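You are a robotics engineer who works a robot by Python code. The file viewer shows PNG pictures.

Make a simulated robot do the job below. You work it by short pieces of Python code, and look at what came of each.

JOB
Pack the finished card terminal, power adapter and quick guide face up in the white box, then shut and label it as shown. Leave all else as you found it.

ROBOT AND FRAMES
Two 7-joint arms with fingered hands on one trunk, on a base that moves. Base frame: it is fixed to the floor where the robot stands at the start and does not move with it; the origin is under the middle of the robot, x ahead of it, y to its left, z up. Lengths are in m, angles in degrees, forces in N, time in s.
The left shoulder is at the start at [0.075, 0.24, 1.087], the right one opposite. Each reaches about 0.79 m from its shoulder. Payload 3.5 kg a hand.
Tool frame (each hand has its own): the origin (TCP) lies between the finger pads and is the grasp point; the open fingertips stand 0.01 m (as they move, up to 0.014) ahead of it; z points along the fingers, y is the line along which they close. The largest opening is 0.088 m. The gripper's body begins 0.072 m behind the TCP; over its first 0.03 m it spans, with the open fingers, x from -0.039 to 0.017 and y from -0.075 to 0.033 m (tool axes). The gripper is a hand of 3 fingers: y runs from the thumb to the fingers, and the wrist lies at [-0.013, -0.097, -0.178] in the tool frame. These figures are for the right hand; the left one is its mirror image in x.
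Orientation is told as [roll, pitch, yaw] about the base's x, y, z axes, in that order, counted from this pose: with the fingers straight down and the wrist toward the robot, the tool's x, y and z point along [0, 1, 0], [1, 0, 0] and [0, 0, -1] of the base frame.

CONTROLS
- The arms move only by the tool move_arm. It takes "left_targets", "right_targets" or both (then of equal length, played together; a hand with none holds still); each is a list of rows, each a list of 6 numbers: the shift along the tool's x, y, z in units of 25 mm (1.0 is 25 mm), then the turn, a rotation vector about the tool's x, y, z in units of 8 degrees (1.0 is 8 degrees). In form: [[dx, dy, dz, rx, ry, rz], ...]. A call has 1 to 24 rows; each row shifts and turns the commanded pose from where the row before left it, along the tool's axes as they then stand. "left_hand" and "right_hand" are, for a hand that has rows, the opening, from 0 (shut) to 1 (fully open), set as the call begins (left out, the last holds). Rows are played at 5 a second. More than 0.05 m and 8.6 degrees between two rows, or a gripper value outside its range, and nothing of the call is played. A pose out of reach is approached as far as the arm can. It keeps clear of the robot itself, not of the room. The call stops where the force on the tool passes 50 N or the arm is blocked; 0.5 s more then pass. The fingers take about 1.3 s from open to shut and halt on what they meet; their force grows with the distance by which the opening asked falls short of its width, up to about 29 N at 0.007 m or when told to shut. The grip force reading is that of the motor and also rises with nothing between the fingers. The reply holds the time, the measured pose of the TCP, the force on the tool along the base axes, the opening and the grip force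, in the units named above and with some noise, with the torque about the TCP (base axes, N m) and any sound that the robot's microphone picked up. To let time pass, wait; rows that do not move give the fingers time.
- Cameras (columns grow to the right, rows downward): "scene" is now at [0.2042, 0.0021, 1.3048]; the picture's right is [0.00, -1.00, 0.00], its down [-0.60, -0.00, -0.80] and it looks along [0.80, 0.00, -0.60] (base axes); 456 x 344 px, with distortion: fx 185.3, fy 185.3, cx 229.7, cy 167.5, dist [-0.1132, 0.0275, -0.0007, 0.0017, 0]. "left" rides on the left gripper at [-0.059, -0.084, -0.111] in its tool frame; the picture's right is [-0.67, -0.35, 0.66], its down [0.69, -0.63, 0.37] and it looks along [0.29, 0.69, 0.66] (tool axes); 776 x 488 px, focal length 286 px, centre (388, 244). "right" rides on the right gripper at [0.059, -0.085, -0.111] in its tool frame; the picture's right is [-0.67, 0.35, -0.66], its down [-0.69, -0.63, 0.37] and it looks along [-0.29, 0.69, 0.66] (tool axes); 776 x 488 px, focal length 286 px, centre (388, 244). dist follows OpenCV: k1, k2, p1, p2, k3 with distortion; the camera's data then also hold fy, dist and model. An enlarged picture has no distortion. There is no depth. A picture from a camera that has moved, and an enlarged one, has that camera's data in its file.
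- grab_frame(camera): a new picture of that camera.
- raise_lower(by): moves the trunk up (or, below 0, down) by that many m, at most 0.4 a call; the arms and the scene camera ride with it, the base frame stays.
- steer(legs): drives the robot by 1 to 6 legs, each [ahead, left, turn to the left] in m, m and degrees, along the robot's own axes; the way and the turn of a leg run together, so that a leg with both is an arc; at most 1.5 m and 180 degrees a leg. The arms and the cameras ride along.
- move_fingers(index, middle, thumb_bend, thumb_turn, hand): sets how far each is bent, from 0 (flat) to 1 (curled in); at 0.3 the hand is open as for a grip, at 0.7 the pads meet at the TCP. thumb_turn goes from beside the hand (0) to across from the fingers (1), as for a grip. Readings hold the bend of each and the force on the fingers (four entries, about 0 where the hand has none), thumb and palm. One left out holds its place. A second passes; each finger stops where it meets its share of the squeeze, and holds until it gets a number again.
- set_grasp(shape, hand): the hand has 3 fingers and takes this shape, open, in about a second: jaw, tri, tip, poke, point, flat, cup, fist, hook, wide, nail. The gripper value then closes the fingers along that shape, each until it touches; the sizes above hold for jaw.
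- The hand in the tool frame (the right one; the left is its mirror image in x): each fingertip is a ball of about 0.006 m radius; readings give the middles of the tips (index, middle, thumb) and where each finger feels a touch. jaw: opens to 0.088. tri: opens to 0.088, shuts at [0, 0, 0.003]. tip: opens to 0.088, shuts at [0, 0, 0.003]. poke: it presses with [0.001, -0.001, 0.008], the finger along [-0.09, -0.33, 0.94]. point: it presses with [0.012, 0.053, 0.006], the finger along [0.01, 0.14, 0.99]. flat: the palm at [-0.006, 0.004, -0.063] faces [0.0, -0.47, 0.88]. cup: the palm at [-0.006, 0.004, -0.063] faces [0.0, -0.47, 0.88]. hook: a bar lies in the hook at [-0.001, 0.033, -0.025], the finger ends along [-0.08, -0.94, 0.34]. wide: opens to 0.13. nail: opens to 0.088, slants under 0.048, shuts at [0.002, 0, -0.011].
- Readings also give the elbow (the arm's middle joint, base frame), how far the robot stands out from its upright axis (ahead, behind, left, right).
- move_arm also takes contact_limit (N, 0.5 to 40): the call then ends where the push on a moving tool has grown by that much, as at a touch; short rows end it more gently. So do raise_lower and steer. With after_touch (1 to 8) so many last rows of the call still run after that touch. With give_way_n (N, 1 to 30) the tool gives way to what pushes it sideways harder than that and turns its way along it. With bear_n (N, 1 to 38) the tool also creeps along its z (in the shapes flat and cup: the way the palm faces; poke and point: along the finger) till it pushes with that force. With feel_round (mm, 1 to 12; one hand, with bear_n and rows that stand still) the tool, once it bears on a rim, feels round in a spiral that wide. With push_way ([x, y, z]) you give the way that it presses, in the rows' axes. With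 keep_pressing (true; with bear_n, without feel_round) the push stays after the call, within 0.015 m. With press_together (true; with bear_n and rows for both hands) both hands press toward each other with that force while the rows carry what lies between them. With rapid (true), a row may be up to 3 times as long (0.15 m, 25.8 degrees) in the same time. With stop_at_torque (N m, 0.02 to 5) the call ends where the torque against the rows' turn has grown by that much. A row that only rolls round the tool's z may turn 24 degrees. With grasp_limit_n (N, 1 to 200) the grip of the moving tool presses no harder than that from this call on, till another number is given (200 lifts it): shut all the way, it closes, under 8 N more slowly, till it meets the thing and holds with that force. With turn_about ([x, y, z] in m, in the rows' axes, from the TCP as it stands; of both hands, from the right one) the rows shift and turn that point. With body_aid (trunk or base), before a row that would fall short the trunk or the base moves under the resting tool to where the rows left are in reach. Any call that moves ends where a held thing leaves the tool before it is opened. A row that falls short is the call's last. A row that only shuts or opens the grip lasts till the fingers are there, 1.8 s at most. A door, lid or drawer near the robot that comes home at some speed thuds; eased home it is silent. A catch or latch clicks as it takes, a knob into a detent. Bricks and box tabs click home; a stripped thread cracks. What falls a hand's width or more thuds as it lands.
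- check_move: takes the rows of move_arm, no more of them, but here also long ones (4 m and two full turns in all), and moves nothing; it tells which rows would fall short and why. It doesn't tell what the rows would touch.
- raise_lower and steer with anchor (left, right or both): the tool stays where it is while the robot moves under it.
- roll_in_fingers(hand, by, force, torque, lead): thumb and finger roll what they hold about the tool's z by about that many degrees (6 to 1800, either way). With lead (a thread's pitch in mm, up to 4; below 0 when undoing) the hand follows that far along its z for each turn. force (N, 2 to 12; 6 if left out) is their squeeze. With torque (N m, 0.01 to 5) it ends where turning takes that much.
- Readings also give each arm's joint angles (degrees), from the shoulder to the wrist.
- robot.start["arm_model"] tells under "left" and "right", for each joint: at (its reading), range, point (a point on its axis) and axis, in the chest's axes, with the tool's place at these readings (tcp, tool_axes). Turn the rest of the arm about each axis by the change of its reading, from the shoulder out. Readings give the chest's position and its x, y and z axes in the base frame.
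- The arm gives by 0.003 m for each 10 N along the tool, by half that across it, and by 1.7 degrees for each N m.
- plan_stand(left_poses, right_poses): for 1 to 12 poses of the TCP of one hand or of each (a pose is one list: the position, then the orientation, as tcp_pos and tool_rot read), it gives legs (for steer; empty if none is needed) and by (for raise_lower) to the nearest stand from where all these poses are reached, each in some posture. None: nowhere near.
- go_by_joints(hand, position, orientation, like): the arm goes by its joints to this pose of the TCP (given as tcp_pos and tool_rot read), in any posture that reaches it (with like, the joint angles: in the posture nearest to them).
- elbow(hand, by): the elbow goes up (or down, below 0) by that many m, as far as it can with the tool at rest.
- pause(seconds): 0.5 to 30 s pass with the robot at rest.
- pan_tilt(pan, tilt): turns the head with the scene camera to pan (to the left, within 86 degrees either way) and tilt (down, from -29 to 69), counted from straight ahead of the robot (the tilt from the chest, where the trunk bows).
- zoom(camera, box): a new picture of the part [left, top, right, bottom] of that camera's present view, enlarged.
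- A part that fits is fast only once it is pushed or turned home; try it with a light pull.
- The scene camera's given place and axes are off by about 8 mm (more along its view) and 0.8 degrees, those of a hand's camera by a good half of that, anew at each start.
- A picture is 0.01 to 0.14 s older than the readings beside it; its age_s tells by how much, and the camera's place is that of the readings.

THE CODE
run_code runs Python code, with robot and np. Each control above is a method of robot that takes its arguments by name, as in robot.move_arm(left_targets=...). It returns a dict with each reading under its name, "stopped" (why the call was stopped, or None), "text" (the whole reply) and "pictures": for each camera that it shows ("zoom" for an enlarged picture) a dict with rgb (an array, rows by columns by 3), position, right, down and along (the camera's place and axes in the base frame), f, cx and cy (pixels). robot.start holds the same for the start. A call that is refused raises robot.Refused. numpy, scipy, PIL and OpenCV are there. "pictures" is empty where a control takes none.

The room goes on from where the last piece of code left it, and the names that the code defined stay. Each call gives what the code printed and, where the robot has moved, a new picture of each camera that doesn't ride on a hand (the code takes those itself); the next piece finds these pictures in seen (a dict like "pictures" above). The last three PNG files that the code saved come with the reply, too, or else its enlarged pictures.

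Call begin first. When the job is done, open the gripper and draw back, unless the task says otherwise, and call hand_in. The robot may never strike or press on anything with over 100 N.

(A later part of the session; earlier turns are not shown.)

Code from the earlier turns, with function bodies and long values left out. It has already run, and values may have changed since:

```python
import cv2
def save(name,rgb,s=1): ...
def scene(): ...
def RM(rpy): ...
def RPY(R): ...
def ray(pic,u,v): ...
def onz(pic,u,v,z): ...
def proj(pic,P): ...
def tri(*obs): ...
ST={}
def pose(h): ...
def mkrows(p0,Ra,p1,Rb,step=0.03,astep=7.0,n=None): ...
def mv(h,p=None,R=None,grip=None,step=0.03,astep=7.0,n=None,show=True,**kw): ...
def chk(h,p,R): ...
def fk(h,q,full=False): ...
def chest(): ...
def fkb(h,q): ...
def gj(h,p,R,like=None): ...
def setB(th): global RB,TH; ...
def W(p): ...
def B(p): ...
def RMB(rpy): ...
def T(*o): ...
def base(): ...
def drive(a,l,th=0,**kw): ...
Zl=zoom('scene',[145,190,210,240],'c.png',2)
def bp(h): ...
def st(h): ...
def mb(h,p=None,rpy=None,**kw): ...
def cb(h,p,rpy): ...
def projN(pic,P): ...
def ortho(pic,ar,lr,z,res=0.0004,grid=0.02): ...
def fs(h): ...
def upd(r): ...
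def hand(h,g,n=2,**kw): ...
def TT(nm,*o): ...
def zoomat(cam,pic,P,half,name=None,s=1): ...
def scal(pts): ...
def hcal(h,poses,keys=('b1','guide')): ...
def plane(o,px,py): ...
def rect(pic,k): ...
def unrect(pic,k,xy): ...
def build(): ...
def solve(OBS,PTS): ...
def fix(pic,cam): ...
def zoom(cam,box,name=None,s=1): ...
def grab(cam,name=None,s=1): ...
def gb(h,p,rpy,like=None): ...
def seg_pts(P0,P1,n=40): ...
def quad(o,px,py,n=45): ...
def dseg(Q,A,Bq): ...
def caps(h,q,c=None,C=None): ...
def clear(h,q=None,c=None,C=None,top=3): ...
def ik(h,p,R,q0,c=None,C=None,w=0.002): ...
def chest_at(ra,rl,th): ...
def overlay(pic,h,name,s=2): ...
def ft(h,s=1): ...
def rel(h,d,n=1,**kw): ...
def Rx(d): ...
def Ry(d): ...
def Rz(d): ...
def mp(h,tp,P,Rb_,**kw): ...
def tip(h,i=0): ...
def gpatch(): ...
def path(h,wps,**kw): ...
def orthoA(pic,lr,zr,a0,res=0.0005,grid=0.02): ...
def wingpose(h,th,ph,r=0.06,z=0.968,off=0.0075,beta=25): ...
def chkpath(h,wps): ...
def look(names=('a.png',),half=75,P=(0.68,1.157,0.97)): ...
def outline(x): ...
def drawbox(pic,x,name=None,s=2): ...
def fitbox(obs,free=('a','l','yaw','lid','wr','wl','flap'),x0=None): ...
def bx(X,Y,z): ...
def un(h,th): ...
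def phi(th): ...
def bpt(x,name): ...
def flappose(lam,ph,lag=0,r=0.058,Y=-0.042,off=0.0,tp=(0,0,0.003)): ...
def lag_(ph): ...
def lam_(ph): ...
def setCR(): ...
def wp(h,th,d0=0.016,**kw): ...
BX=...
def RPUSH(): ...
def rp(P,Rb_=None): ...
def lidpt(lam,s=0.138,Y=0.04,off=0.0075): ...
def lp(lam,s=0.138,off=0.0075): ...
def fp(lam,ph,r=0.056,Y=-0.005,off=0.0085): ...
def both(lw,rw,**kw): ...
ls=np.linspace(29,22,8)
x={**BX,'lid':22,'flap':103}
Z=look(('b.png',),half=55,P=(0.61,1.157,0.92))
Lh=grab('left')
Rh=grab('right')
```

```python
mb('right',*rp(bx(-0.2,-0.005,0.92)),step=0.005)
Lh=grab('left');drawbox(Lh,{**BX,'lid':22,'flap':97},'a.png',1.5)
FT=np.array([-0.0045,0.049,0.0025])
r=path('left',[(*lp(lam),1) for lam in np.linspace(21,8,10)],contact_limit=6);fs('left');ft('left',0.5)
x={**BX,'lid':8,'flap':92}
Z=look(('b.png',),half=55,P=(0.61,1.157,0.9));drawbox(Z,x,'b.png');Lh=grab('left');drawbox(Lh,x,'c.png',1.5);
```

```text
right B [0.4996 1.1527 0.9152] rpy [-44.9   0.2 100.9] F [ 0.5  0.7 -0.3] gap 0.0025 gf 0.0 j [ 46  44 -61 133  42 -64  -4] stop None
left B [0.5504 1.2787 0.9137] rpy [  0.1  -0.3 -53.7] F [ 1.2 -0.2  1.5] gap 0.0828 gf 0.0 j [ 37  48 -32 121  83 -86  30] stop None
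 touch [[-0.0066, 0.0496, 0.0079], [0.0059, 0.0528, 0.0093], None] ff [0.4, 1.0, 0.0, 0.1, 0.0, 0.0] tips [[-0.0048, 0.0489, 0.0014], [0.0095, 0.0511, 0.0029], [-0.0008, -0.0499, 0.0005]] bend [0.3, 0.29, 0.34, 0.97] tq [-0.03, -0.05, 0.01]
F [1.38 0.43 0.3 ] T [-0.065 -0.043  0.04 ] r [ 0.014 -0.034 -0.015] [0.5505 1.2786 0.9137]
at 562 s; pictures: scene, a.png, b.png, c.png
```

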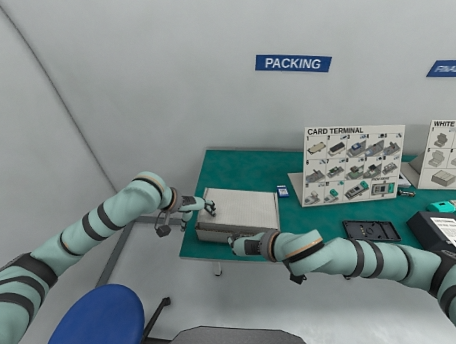

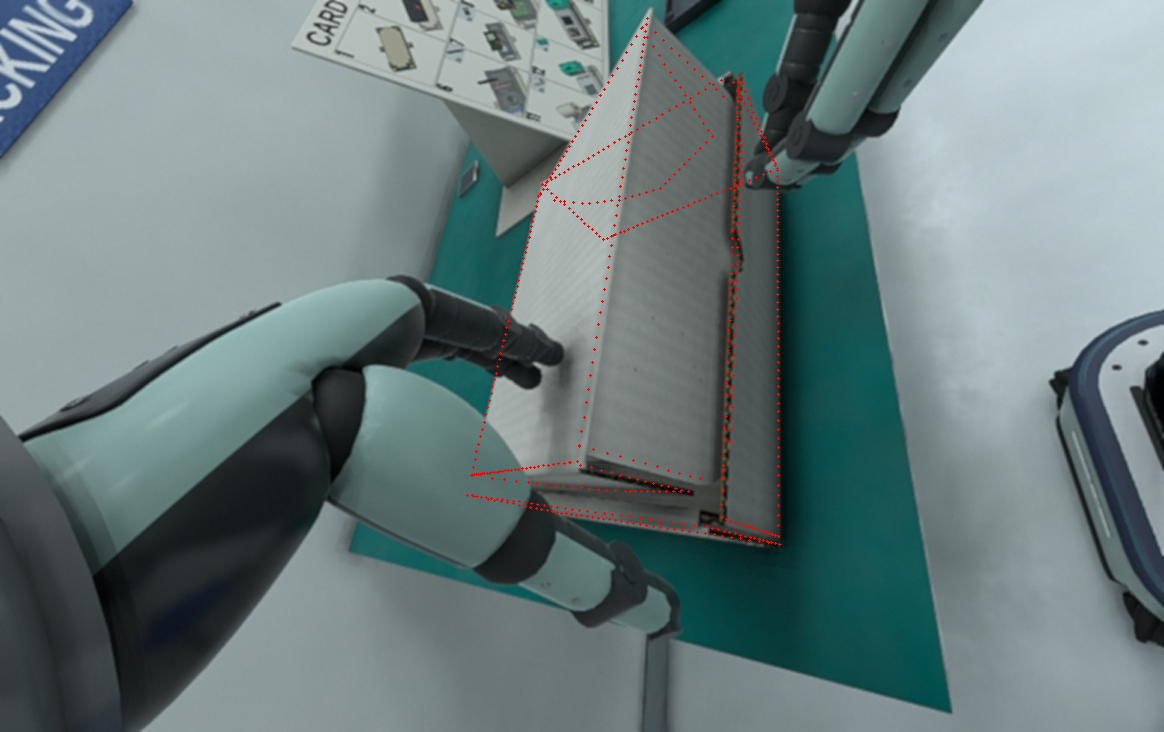

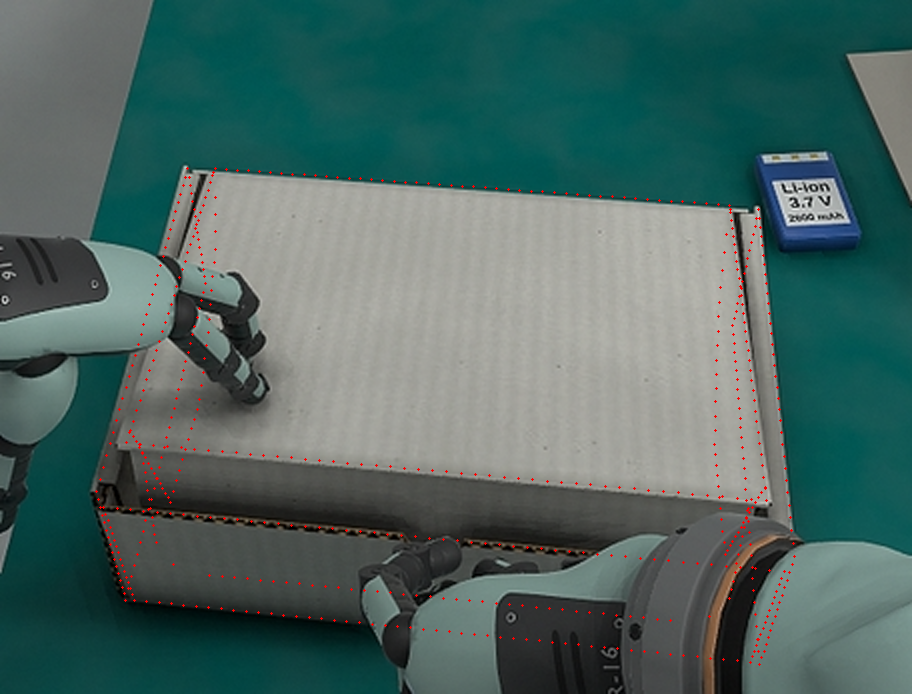

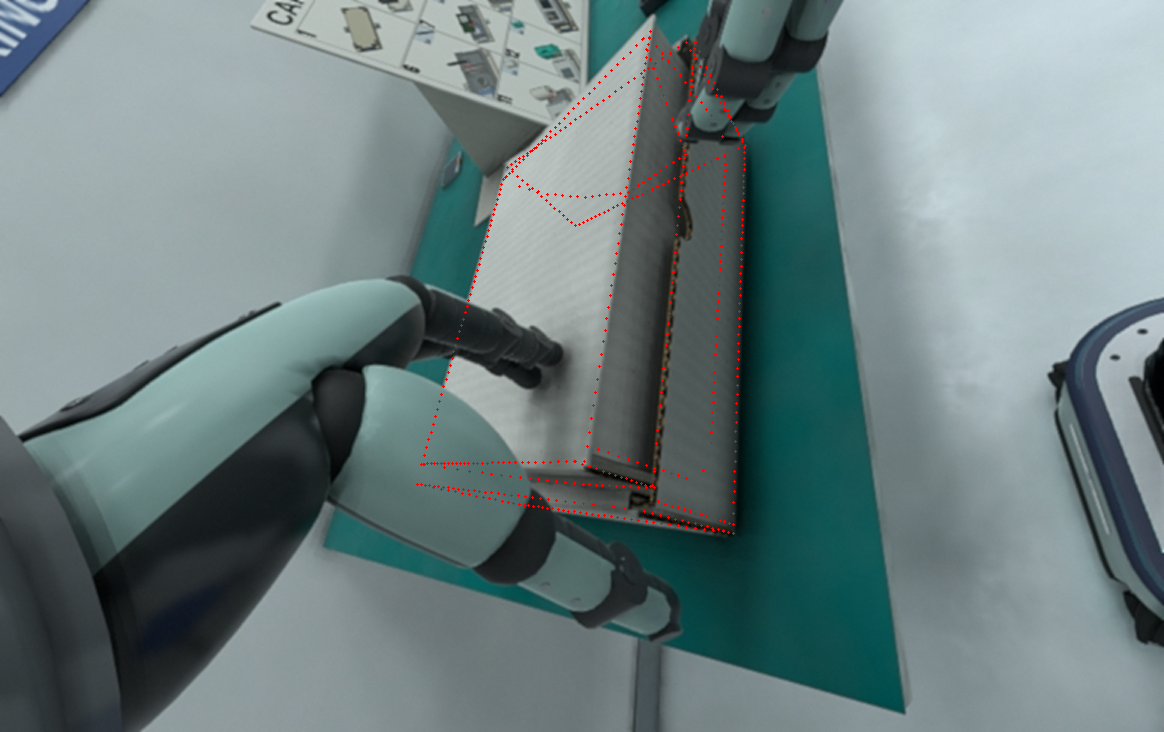

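```python
r=path('left',[(*lp(lam),1) for lam in np.linspace(7,-2,12)],contact_limit=6);fs('left');ft('left',0.5);print(tip('left',0),tip('left',1))
x={**BX,'lid':0,'flap':90}
Z=look(('b.png',),half=55,P=(0.61,1.157,0.9));Lh=grab('left','c.png',1.5);
```

```text
left B [0.5472 1.2782 0.8908] rpy [  0.2  -0.4 -53.8] F [1.5 0.1 4.9] gap 0.0821 gf 0.1 j [ 34  46 -33 120  79 -83  27] stop None
 touch [None, [0.0117, 0.0531, 0.0088], None] ff [0.1, 5.4, 0.0, 0.1, 0.1, 0.0] tips [[-0.006, 0.0479, 0.0032], [0.0104, 0.05, 0.0036], [-0.0008, -0.0499, 0.0005]] bend [0.31, 0.3, 0.34, 0.97] tq [-0.09, -0.24, 0.02]
F [-0.55  0.27  6.1 ] T [-0.182 -0.228  0.01 ] r [ 0.037 -0.029  0.005] [0.5473 1.2783 0.8906]
[0.5708 1.2361 0.8878] [0.5852 1.2441 0.8875]
at 565 s; pictures: scene, b.png, c.png
```

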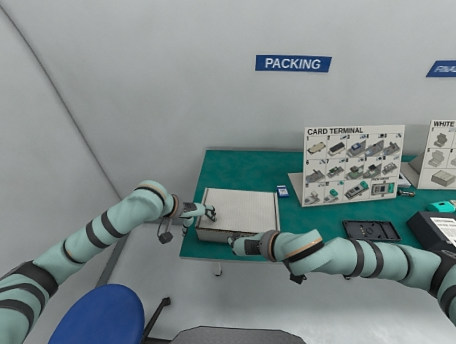

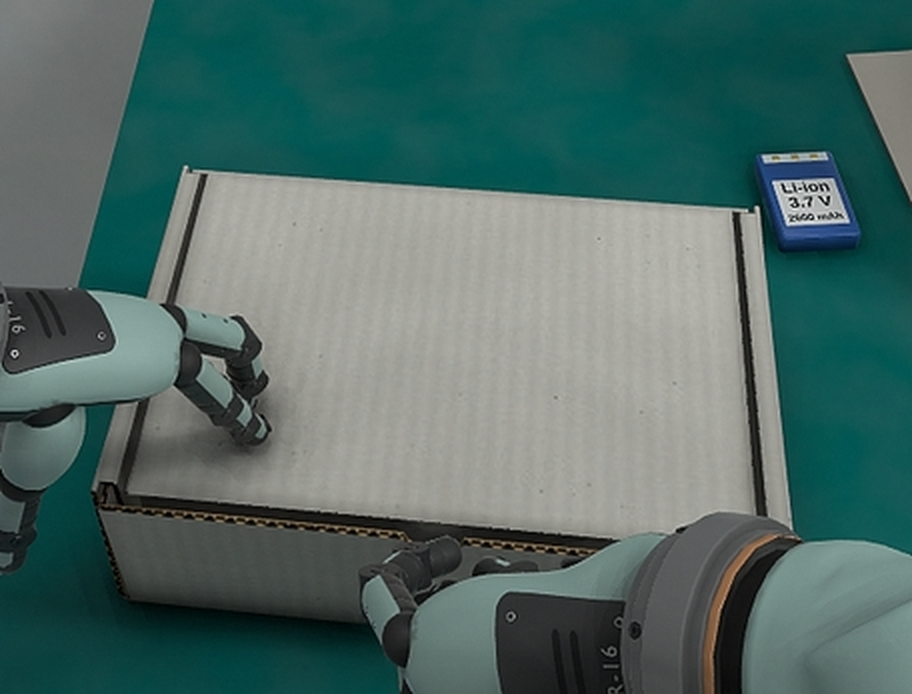

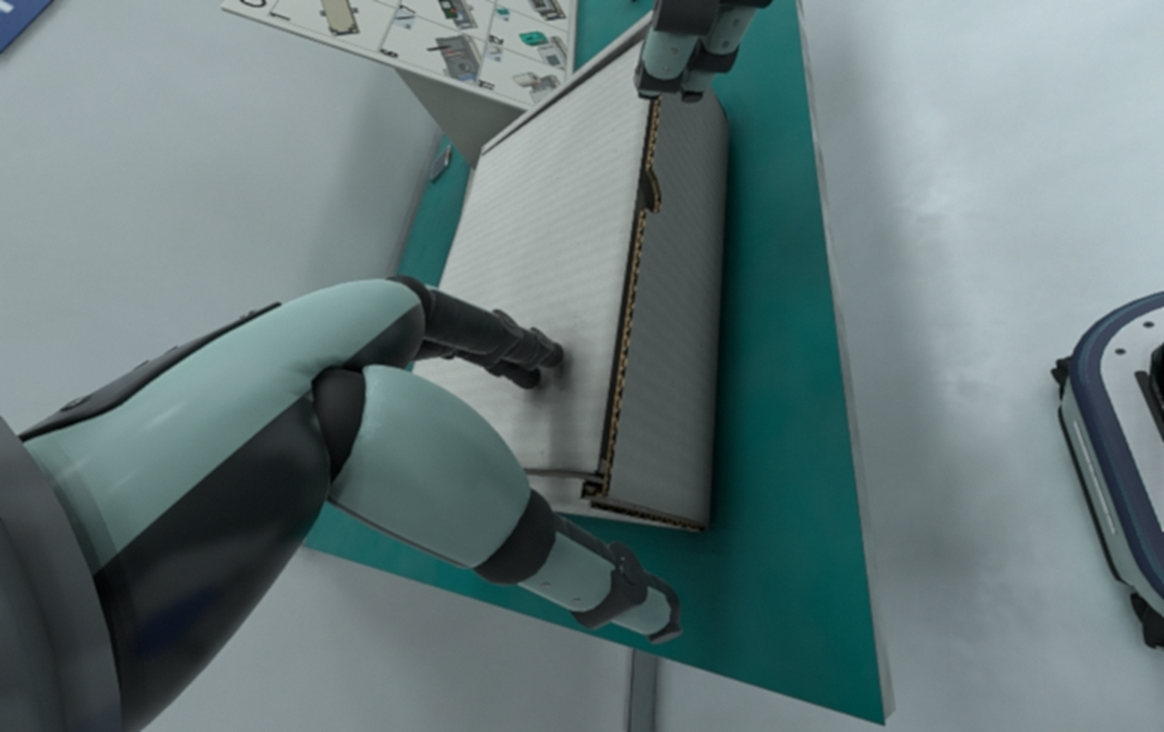

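```python
r=upd(robot.move_arm(left_targets=[[0]*6]*6,bear_n=11,keep_pressing=True));st('left')
mb('right',*rp(bx(-0.20,0.025,0.868)),step=0.01)
r=mb('right',*rp(bx(-0.176,0.025,0.868)),step=0.002,contact_limit=1.5);print(tip('right',1))
for i in range(6):
    rel('right',Rz(BX['yaw'])@np.array([0.0015,0,0]));F,_=ft('right',0.5)
    if -F[0]>6: break
print(tip('right',1));st('left')
Z=look(('b.png',),half=55,P=(0.61,1.157,0.9));Lh=grab('left','c.png',1.5);
```

```text
left B [0.5475 1.2772 0.8907] rpy [  0.3  -1.1 -53.8] F [-0.6  1.1 10.1] gap 0.0819 gf 0.0 j [ 34  46 -33 120  79 -82  26] stop None
right B [0.4987 1.1831 0.8628] rpy [-44.5   0.4 101.2] F [-0.6 -0.6  0.2] gap 0.0025 gf 0.1 j [ 41  36 -65 124  34 -59  -8] stop None
right B [0.5188 1.1821 0.8657] rpy [-44.9  -0.1 101.3] F [-0.2  0.2 -0.4] gap 0.0031 gf 0.0 j [ 43  36 -64 121  36 -55 -10] stop stopped in row 13 (right hand): the force on the tool changed by as much as was asked; the commanded pose now lies on the row's line, as far along as the tool got
[0.5263 1.1907 0.8697]
right B [0.5209 1.1806 0.8659] rpy [-44.9  -0.1 101.3] F [-1.9  0.3  0. ] gap 0.0032 gf 0.1 j [ 43  37 -64 121  36 -55 -11] stop None
F [-2.82  1.04  0.3 ] T [-0.003 -0.01   0.02 ] r [0.003 0.006 0.003] [0.5209 1.1806 0.8659]
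right B [0.5205 1.1818 0.8659] rpy [-45.   -0.1 101.5] F [-4.9  0.5 -0.1] gap 0.003 gf 0.1 j [ 44  37 -64 121  36 -55 -11] stop None
F [-4.08  1.73 -1.  ] T [0.015 0.016 0.07 ] r [ 0.007  0.013 -0.005] [0.5204 1.1816 0.8659]
right B [0.5209 1.1807 0.8654] rpy [-45.   -0.1 101.5] F [-4.   0.3 -0.2] gap 0.0022 gf 0.0 j [ 44  37 -64 120  36 -55 -11] stop None
F [-2.73  0.29 -0.2 ] T [-0.003 -0.01   0.05 ] r [0.002 0.018 0.004] [0.5231 1.181  0.8654]
right B [0.5241 1.1813 0.8654] rpy [-45.   -0.1 101.5] F [-4.4  0.6 -0.5] gap 0.0031 gf 0.1 j [ 44  37 -64 120  37 -54 -11] stop None
F [-4.55 -0.22 -0.1 ] T [-0.019  0.006  0.04 ] r [-0.     0.009 -0.001] [0.5241 1.1814 0.8653]
right B [0.5234 1.1814 0.8663] rpy [-45.   -0.1 101.5] F [-4.4  0.3 -1.2] gap 0.0032 gf 0.0 j [ 44  37 -64 120  37 -54 -11] stop None
F [-5.48  0.16 -0.2 ] T [-0.009 -0.029  0.03 ] r [-0.     0.006  0.005] [0.524  1.1816 0.8662]
right B [0.526  1.1817 0.8653] rpy [-45.   -0.2 101.5] F [-4.8  1.4  2.1] gap 0.0037 gf 0.0 j [ 44  37 -64 120  37 -54 -11] stop None
F [-6.48  0.67  1.5 ] T [ 0.029 -0.009  0.05 ] r [0.001 0.008 0.001] [0.5258 1.1804 0.8656]
[0.5324 1.1885 0.8699]
left B [0.5479 1.2761 0.892 ] rpy [  0.4  -1.2 -53.7] F [ 1.3  0.  10.9] gap 0.082 gf 0.0 j [ 33  46 -33 120  78 -82  26] stop None
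at 580 s; pictures: scene, b.png, c.png
```

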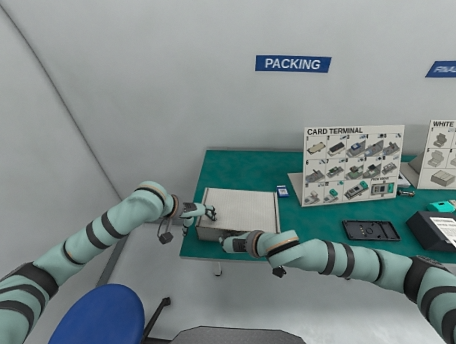

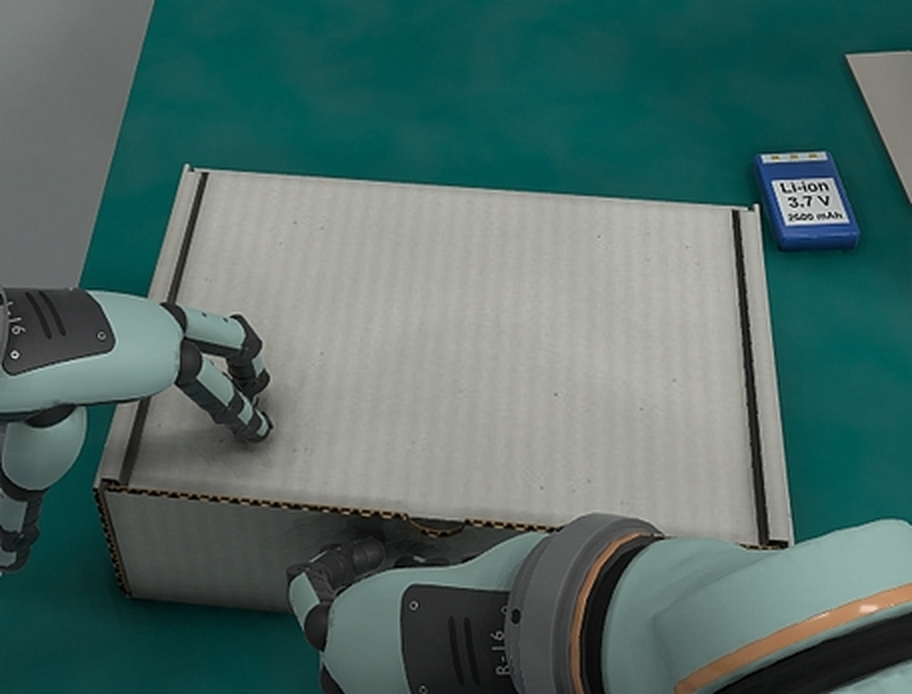

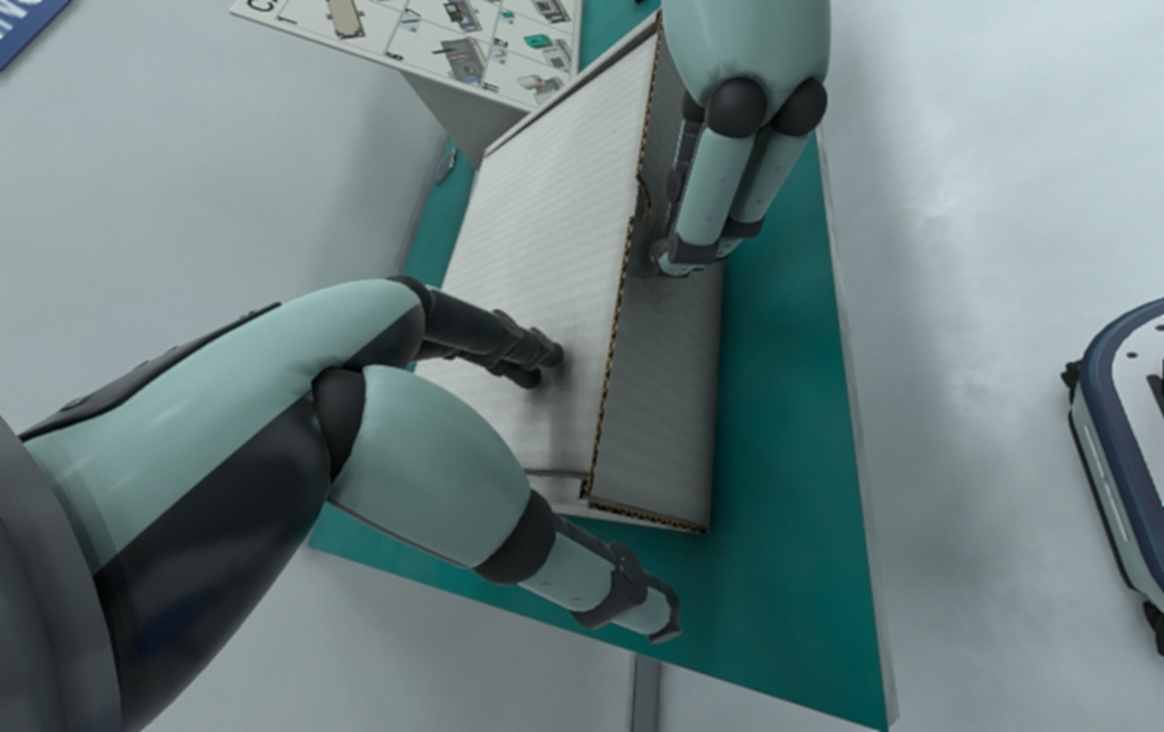

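```python
mb('right',*rp(bx(-0.20,0.02,0.875)),step=0.005)
mb('right',[0.49,1.0,0.96],[-30,0,90],step=0.015)
p,_=bp('left')
mb('left',p+[0,0,0.014],None,step=0.002);fs('left')
upd(robot.pause(seconds=3));fs('left')
Z=look(('b.png',),half=55,P=(0.61,1.157,0.9));Lh=grab('left','c.png',1.5);Rh=grab('right','a.png',1.5)
```

```text
right B [0.5021 1.178  0.8706] rpy [-45.   -0.1 101.4] F [ 0.4  0.2 -0.4] gap 0.0031 gf 0.0 j [ 41  37 -64 125  35 -58  -9] stop None
right B [0.4888 1.0018 0.96  ] rpy [-30.   -0.1  89.8] F [-0.2  0.1  0.6] gap 0.0031 gf 0.1 j [ 45  79 -50 143  72 -50  -6] stop None
left B [0.5466 1.2773 0.8996] rpy [ -0.2   0.  -53.5] F [-1.1  0.9  0.4] gap 0.082 gf 0.0 j [ 35  47 -33 120  81 -84  29] stop None
 touch None ff [0.0, 0.0, 0.0, 0.1, 0.0, 0.0] tips [[-0.006, 0.0479, 0.0032], [0.0086, 0.0497, 0.0029], [-0.0008, -0.0499, 0.0005]] bend [0.31, 0.3, 0.34, 0.97] tq [0.0, -0.03, 0.0]
 touch None ff [0.0, 0.1, 0.1, 0.0, 0.0, 0.0] tips [[-0.006, 0.0479, 0.0032], [0.0086, 0.0497, 0.0029], [-0.0008, -0.0499, 0.0005]] bend [0.31, 0.3, 0.34, 0.97] tq [0.0, 0.02, 0.0]
at 591 s; pictures: scene, b.png, c.png, a.png
```

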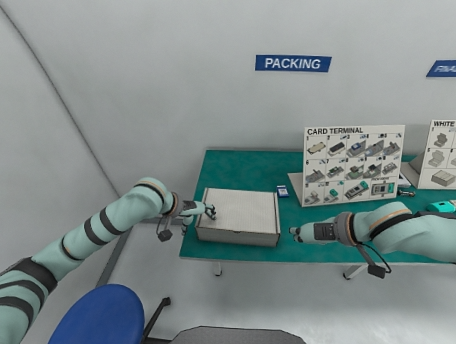

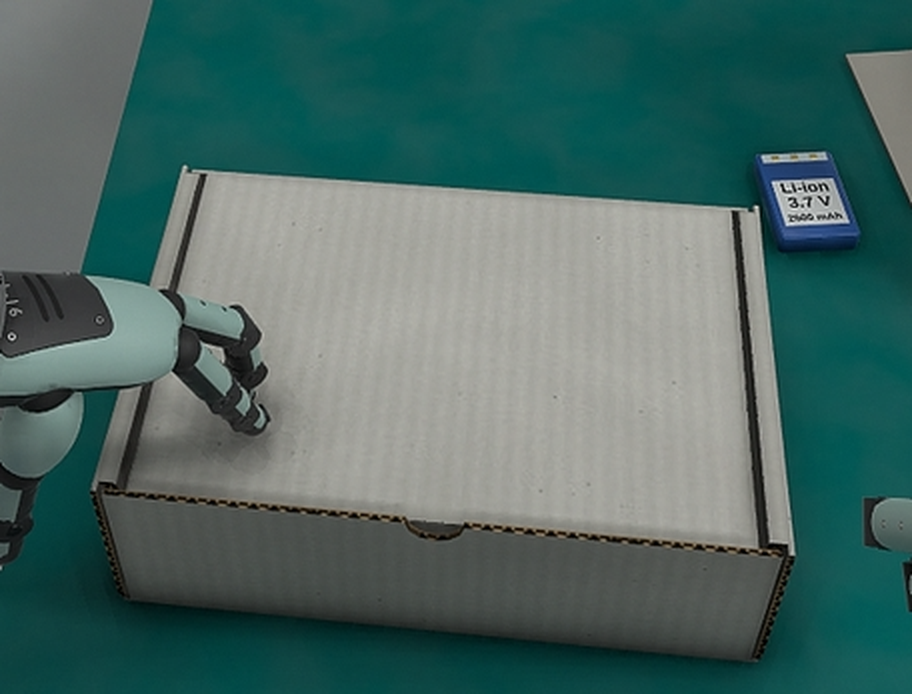

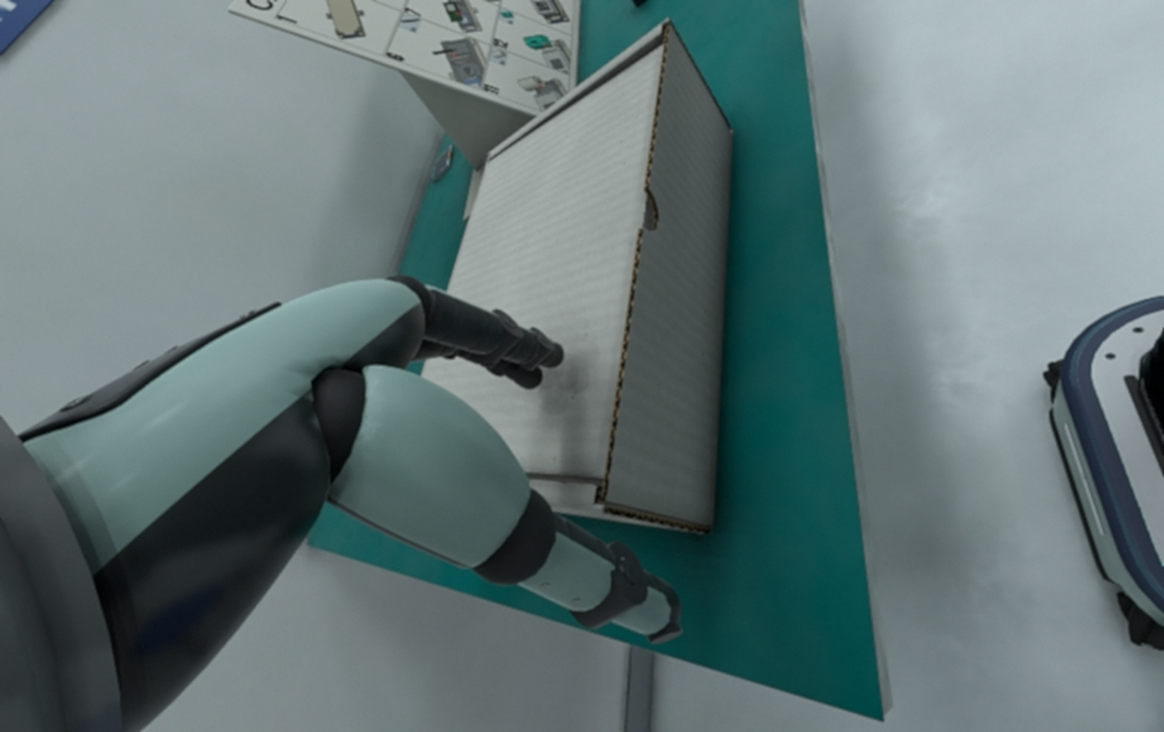

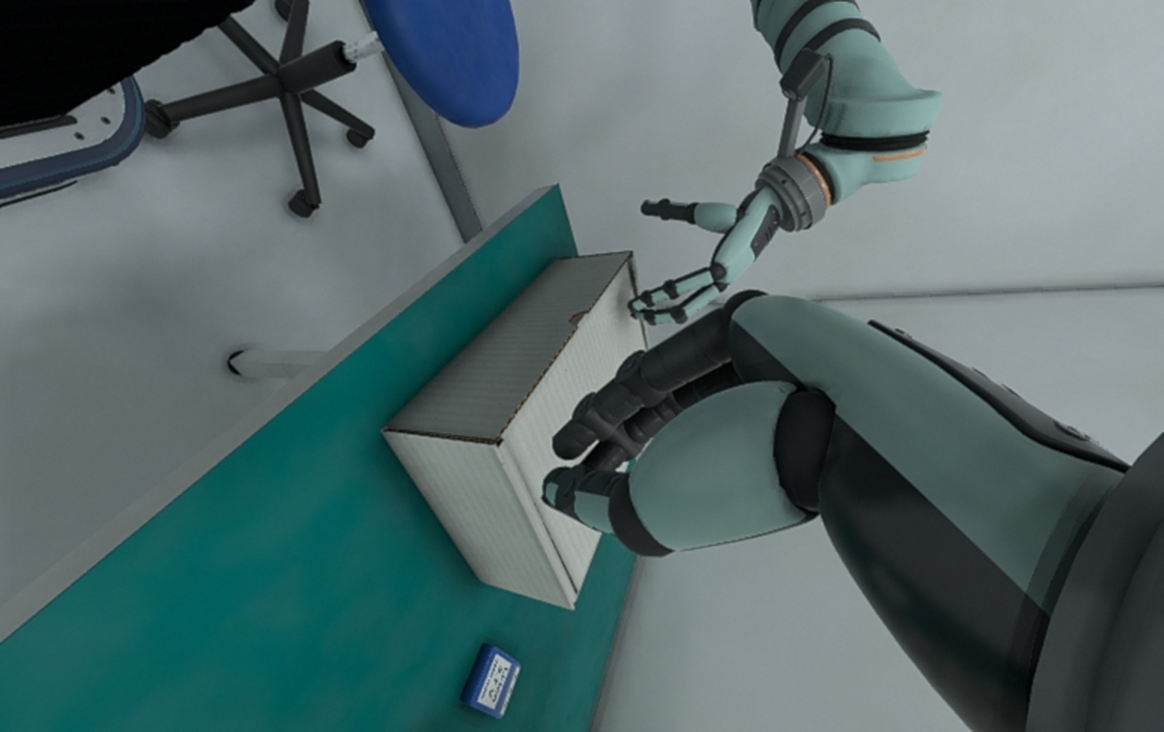

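```python
mb('left',[0.56,1.33,1.0],[0,0,-45],step=0.02)
mb('left',[0.56,1.42,1.04],[0,0,-30],step=0.02)
mb('right',[0.53,0.88,1.03],[0,0,60],step=0.02,grip=1.0)
S=grab('scene');Zshut=zoomat('scene',S,[0.61,1.157,0.88],50)
drive(0.10,0.45,0)
upd(robot.pan_tilt(pan=-10,tilt=35))
S=grab('scene');Zf=zoomat('scene',S,[0.83,0.04,0.855],24,'a.png',2.5);Zl2=zoomat('scene',S,[0.55,0.43,0.87],32,'b.png',2)
Rh=grab('right','c.png',1.5);Lh=grab('left')
```

```text
left B [0.5608 1.3303 1.0011] rpy [ -0.1   0.2 -45.1] F [-0.3 -0.2  0.4] gap 0.082 gf 0.0 j [ 44  60 -25 124  97 -91  41] stop None
left B [0.5599 1.4185 1.0401] rpy [  0.1   0.  -29.8] F [ 0.5 -0.6  0.7] gap 0.082 gf 0.0 j [ 35  75 -13 125 102 -88  46] stop None
right B [0.5317 0.879  1.0296] rpy [ 0.2 -0.5 60.2] F [-0.2  0.4 -0.7] gap 0.0824 gf 0.0 j [ 54  97 -46 121 130 -58 -12] stop None
base (array([0.0973, 0.4584]), -0.3000000000000007) None
at 601 s; pictures: scene, a.png, b.png, c.png
```

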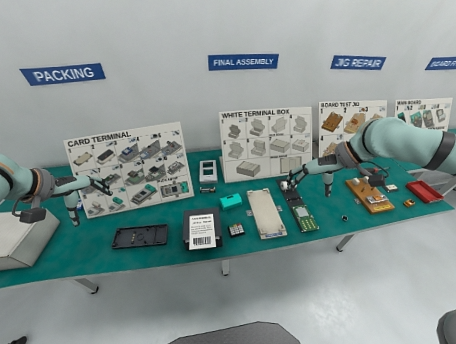

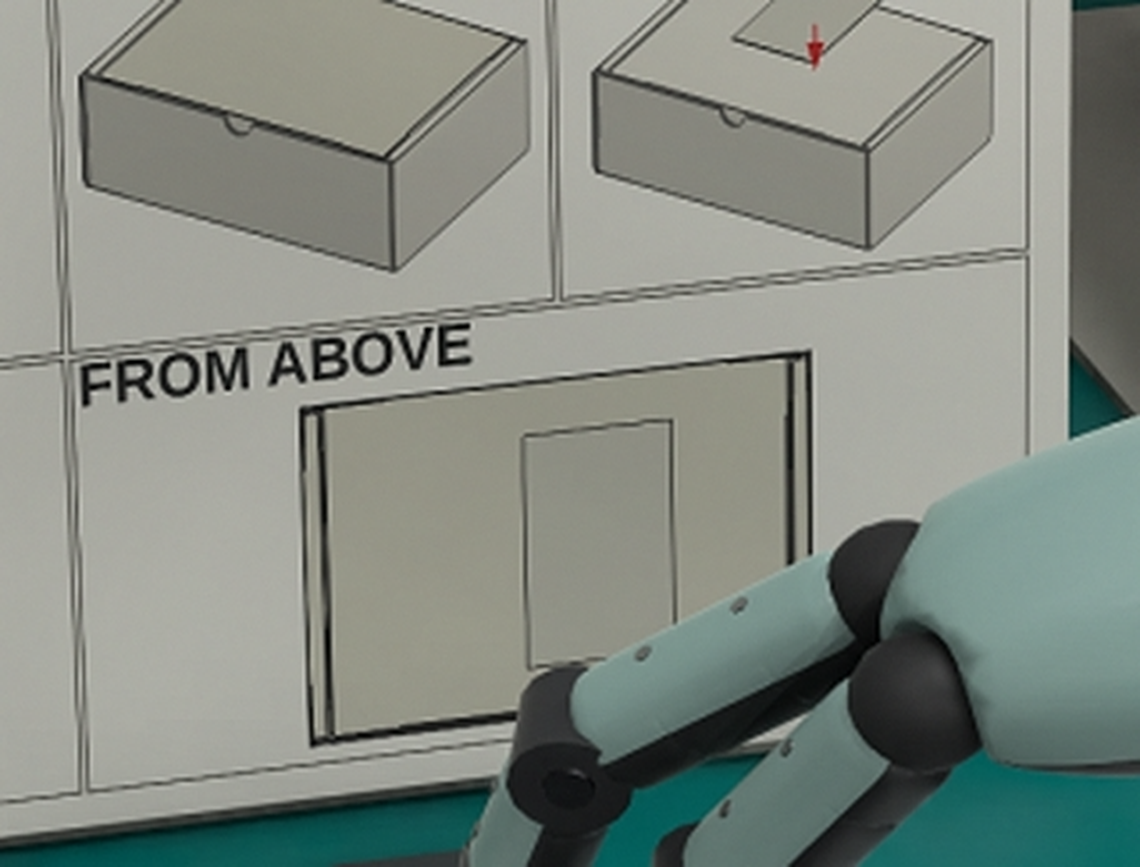

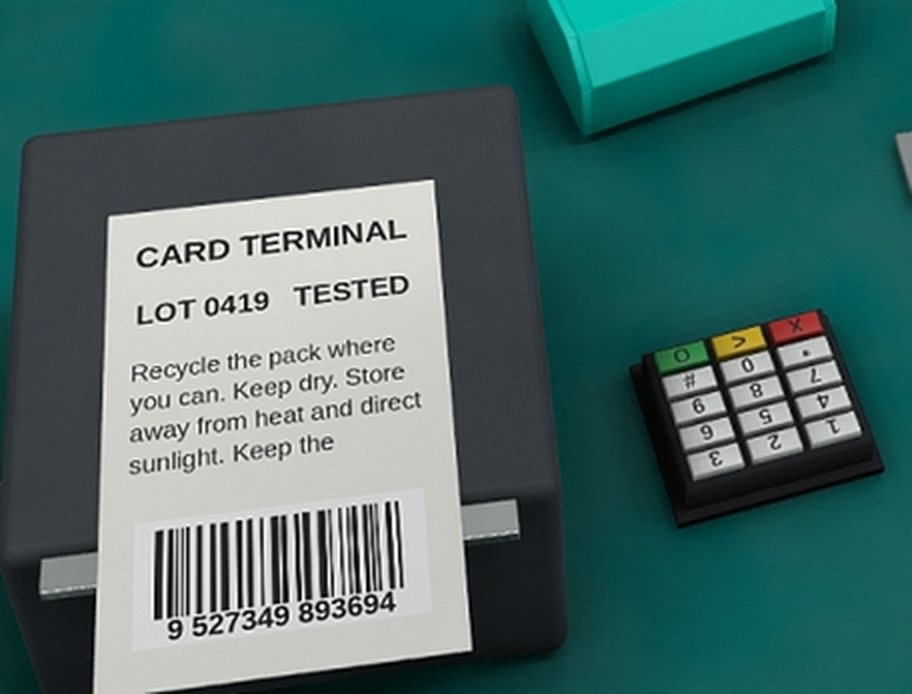

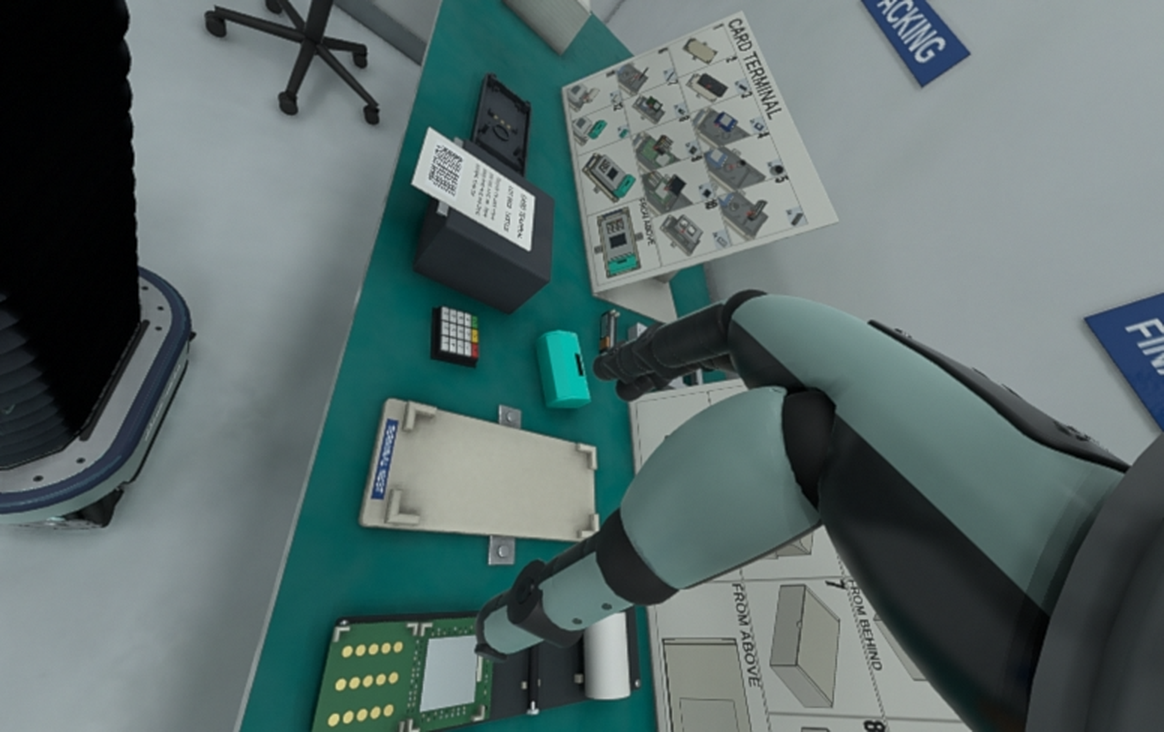

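```python
LC={}
LC['TL']=TT('TL',(Zl,2,306,167),(Zl2,2,108,215),(Rh,1.5,535,197));LC['TR']=TT('TR',(Zl,2,585,173),(Zl2,2,434,180),(Rh,1.5,530,252))
LC['BR']=TT('BR',(Zl,2,489,583),(Zl2,2,473,651),(Rh,1.5,411,184));LC['BL']=TT('BL',(Zl,2,172,574),(Rh,1.5,429,127))
TT('barR',(Zl,2,562,492),(Zl2,2,521,535),(Rh,1.5,437,212));TT('barL',(Zl,2,157,482),(Zl2,2,39,594))
TT('boxFRb',(Zl,2,652,587),(Zl2,2,566,648),(Rh,1.5,415,270));TT('boxBRt',(Zl,2,680,99),(Zl2,2,514,86))
H=cv2.getPerspectiveTransform(np.float32([(955,906),(1288,911),(1284,1121),(954,1111)]),np.float32([(0,0.129),(0,-0.129),(-0.165,-0.129),(-0.165,0.129)]))
q=cv2.perspectiveTransform(np.float32([[(1097,940),(1194,942),(1190,1087),(1093,1084)]]),H)[0];print(q,q.mean(0))
mb('right',[0.52,0.20,1.08],[0,0,60],step=0.03)
S=grab('scene');Zf=zoomat('scene',S,[0.825,0.03,0.845],20,'a.png',2.5)
```

```text
TL [0.5928 0.508  0.8796] [0.0005, 0.0003, 0.0006]
TR [0.5899 0.4324 0.8781] [0.0003, 0.0003, 0.0003]
BR [0.4754 0.4375 0.8788] [0.0006, 0.0005, 0.0003]
BL [0.4788 0.5124 0.8803] [0.0004, 0.0004]
barR [0.4993 0.4244 0.8767] [0.0006, 0.0004, 0.0002]
barL [0.5049 0.5247 0.8753] [0.0005, 0.0005]
boxFRb [0.5082 0.4154 0.8061] [0.0014, 0.001, 0.0022]
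boxBRt [0.6152 0.41   0.8753] [0.0001, 0.0001]
[[-0.0252  0.0172]
 [-0.0254 -0.0578]
 [-0.1402 -0.0564]
 [-0.14    0.0191]] [-0.0827 -0.0195]
right B [0.5209 0.1994 1.0782] rpy [ 0.   0.2 60.1] F [-0.1  0.9  0. ] gap 0.0824 gf 0.0 j [ 63  94 -45 119 133 -68  -2] stop None
at 602 s; pictures: scene, a.png
```

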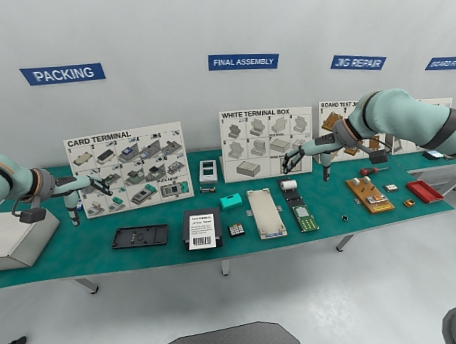

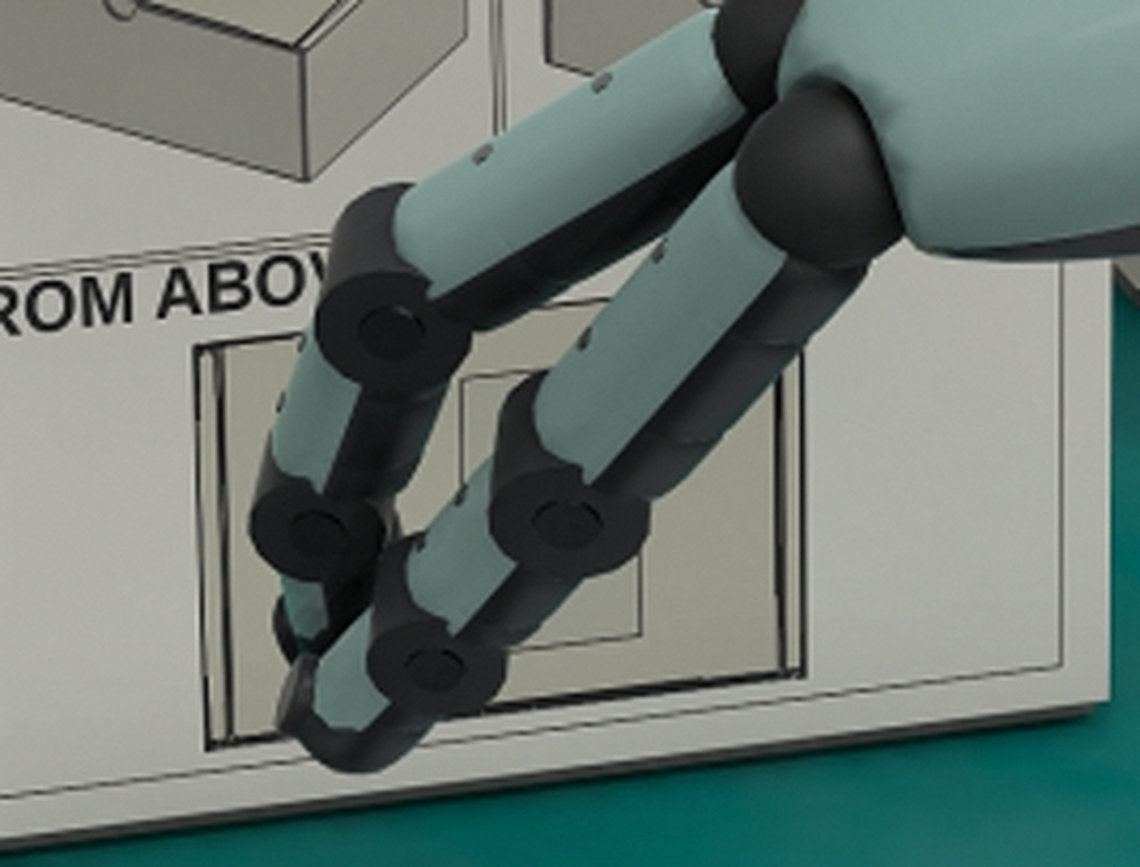

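```python
drive(-0.02,0.66,0)
st('left');st('right')
RH=Rz(-2.3)@RM([0,-90,0])
PIN=np.array([0.490,0.4745,0.879])
for q0 in([0,20,0,90,0,-40,0],[20,50,-60,100,40,-60,100],[10,30,-30,100,-60,-60,120],[10,40,-30,90,90,-60,0]):
    q,e=ik('right',PIN-[0.003,0,0],RB@RH,q0);cp=caps('right',q);print(q.round(),round(e,3),'elb',cp['upper'][1].round(2),'wr',cp['fore'][1].round(3),'cam',cp['cam'][1].round(3))
chkpath('right',[([0.40,0.42,0.98],Rz(10)@RM([0,-45,0]),8),(PIN-[0.06,0,0],RH,8),(PIN,RH,3)])
```

```text
base (array([-0.0192,  0.6624]), 0.3000000000000007) None
left B [0.4205 0.9259 1.0403] rpy [  0.3   0.1 -29.9] F [-0.3  0.3 -0.2] gap 0.082 gf 0.2 j [ 35  75 -13 125 102 -88  46] stop None
right B [0.402  0.4025 1.0792] rpy [-0.1  0.1 60.4] F [ 0.1 -1.  -0.4] gap 0.0824 gf 0.1 j [ 63  94 -45 118 134 -68  -2] stop None
[  4.  -4.  -4.  79. -12.  59. -26.] 0.0 elb [0.04 0.44 0.87] wr [0.309 0.469 0.782] cam [0.362 0.546 0.776]
[  36.   37.  -79.   81.  -52. -114.  169.] 0.0 elb [0.19 0.28 0.96] wr [0.309 0.469 0.782] cam [0.362 0.546 0.776]
[ 18.  27. -47.  80. -91. -85. 161.] 0.0 elb [0.11 0.31 0.91] wr [0.309 0.469 0.782] cam [0.362 0.546 0.776]
[  7.  11. -23.  79.  17.  66. -47.] 0.0 elb [0.06 0.37 0.88] wr [0.309 0.469 0.782] cam [0.362 0.546 0.776]
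every row is in reach
at 604 s; pictures: scene
```

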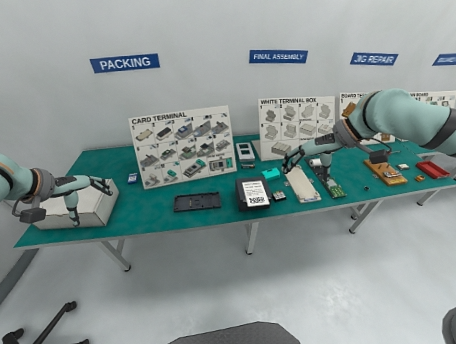

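```python
print(base()); print(bp('left'), bp('right'))
S=grab('scene','s.png',2)
Rp=grab('right','r.png',1.3)
Lp=grab('left','l.png',1.3)
```

```text
(array([-0.0192,  0.6624]), 0.3000000000000007)
(array([0.4205, 0.9259, 1.0403]), array([  0.3,   0.1, -29.9])) (array([0.402 , 0.4025, 1.0792]), array([-0.1,  0.1, 60.4]))
at 604 s; pictures: s.png, r.png, l.png
```

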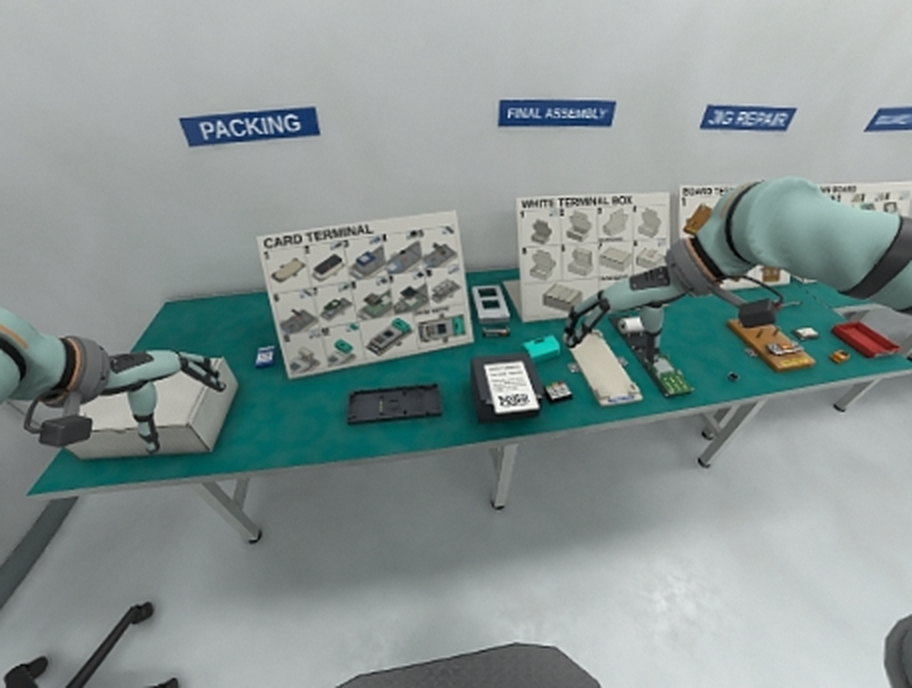

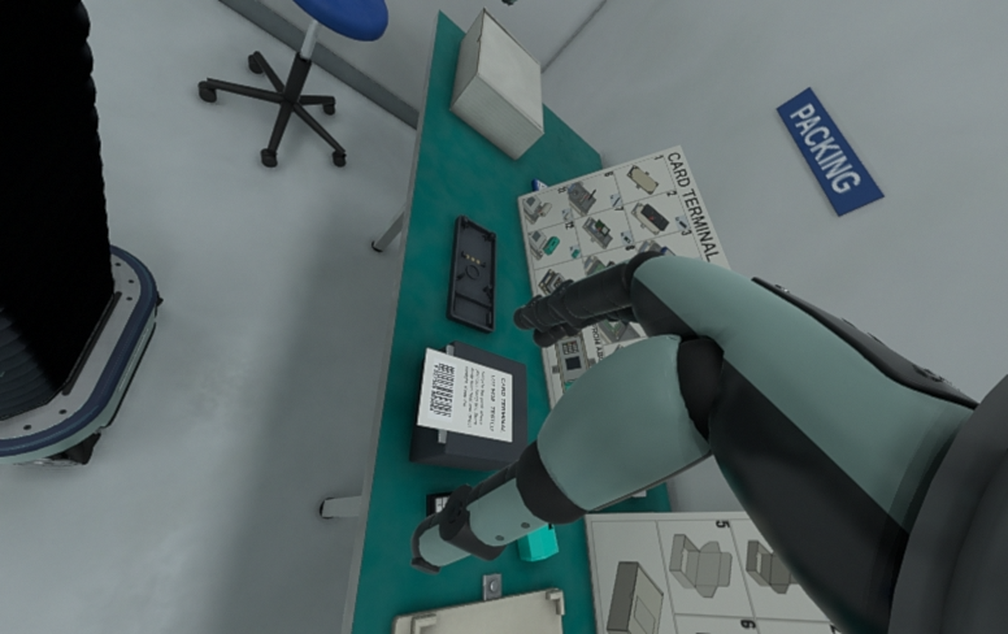

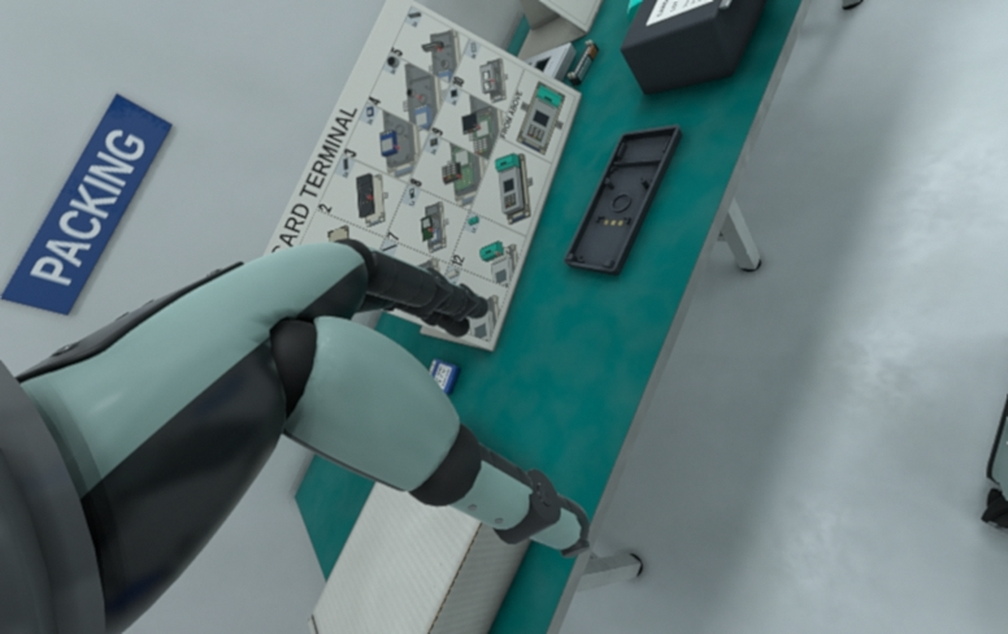

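```python
Z1=zoom('scene',[250,90,345,162],'z1.png',2)
Z2=zoom('right',[300,250,440,370],'z2.png',1.2)
print(ST['right_joints'] if 'right_joints' in ST else [k for k in ST])
```

```text
['stopped', 't', 'left_tcp_pos', 'left_tool_rot', 'left_wrist_force', 'left_torque', 'left_finger_gap', 'left_gripper_force', 'left_shape', 'left_bend', 'left_finger forces', 'left_fingertips', 'left_joint angles', 'left_elbow', 'right_tcp_pos', 'right_tool_rot', 'right_wrist_force', 'right_torque', 'right_finger_gap', 'right_gripper_force', 'right_shape', 'right_bend', 'right_finger forces', 'right_fingertips', 'right_joint angles', 'right_elbow', 'trunk travel left (down, up)', 'robot x, y, heading', 'stands out', 'chest position', 'chest axes', 'head pan, tilt', "right joints allow a turn about the tool's z of", 'stopped in row 8 (right hand)', 'stopped in row 7 (right hand)', '_text', 'left_mean force', 'right_mean force', "left joints allow a turn about the tool's z of", 'stopped in row 11 (right hand)', 'stopped in row 8 (left hand)', 'stopped in row 3 (left hand)', 'stopped in row 4 (left hand)', 'stopped in row 13 (left hand)', 'stopped in row 12 (left hand)', 'stopped in row 18 (left hand)', 'stopped in row 14 (right hand)', 'stopped in row 1 (right hand)', 'stopped in row 9 (right hand)', 'stopped in row 3 (right hand)', 'left_still pressing with', 'right hand out of reach, approached as far as the arm can', 'stopped in row 5 (right hand)', 'right_still pressing with', 'stopped in row 13 (right hand)']
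at 604 s; pictures: z1.png, z2.png
```

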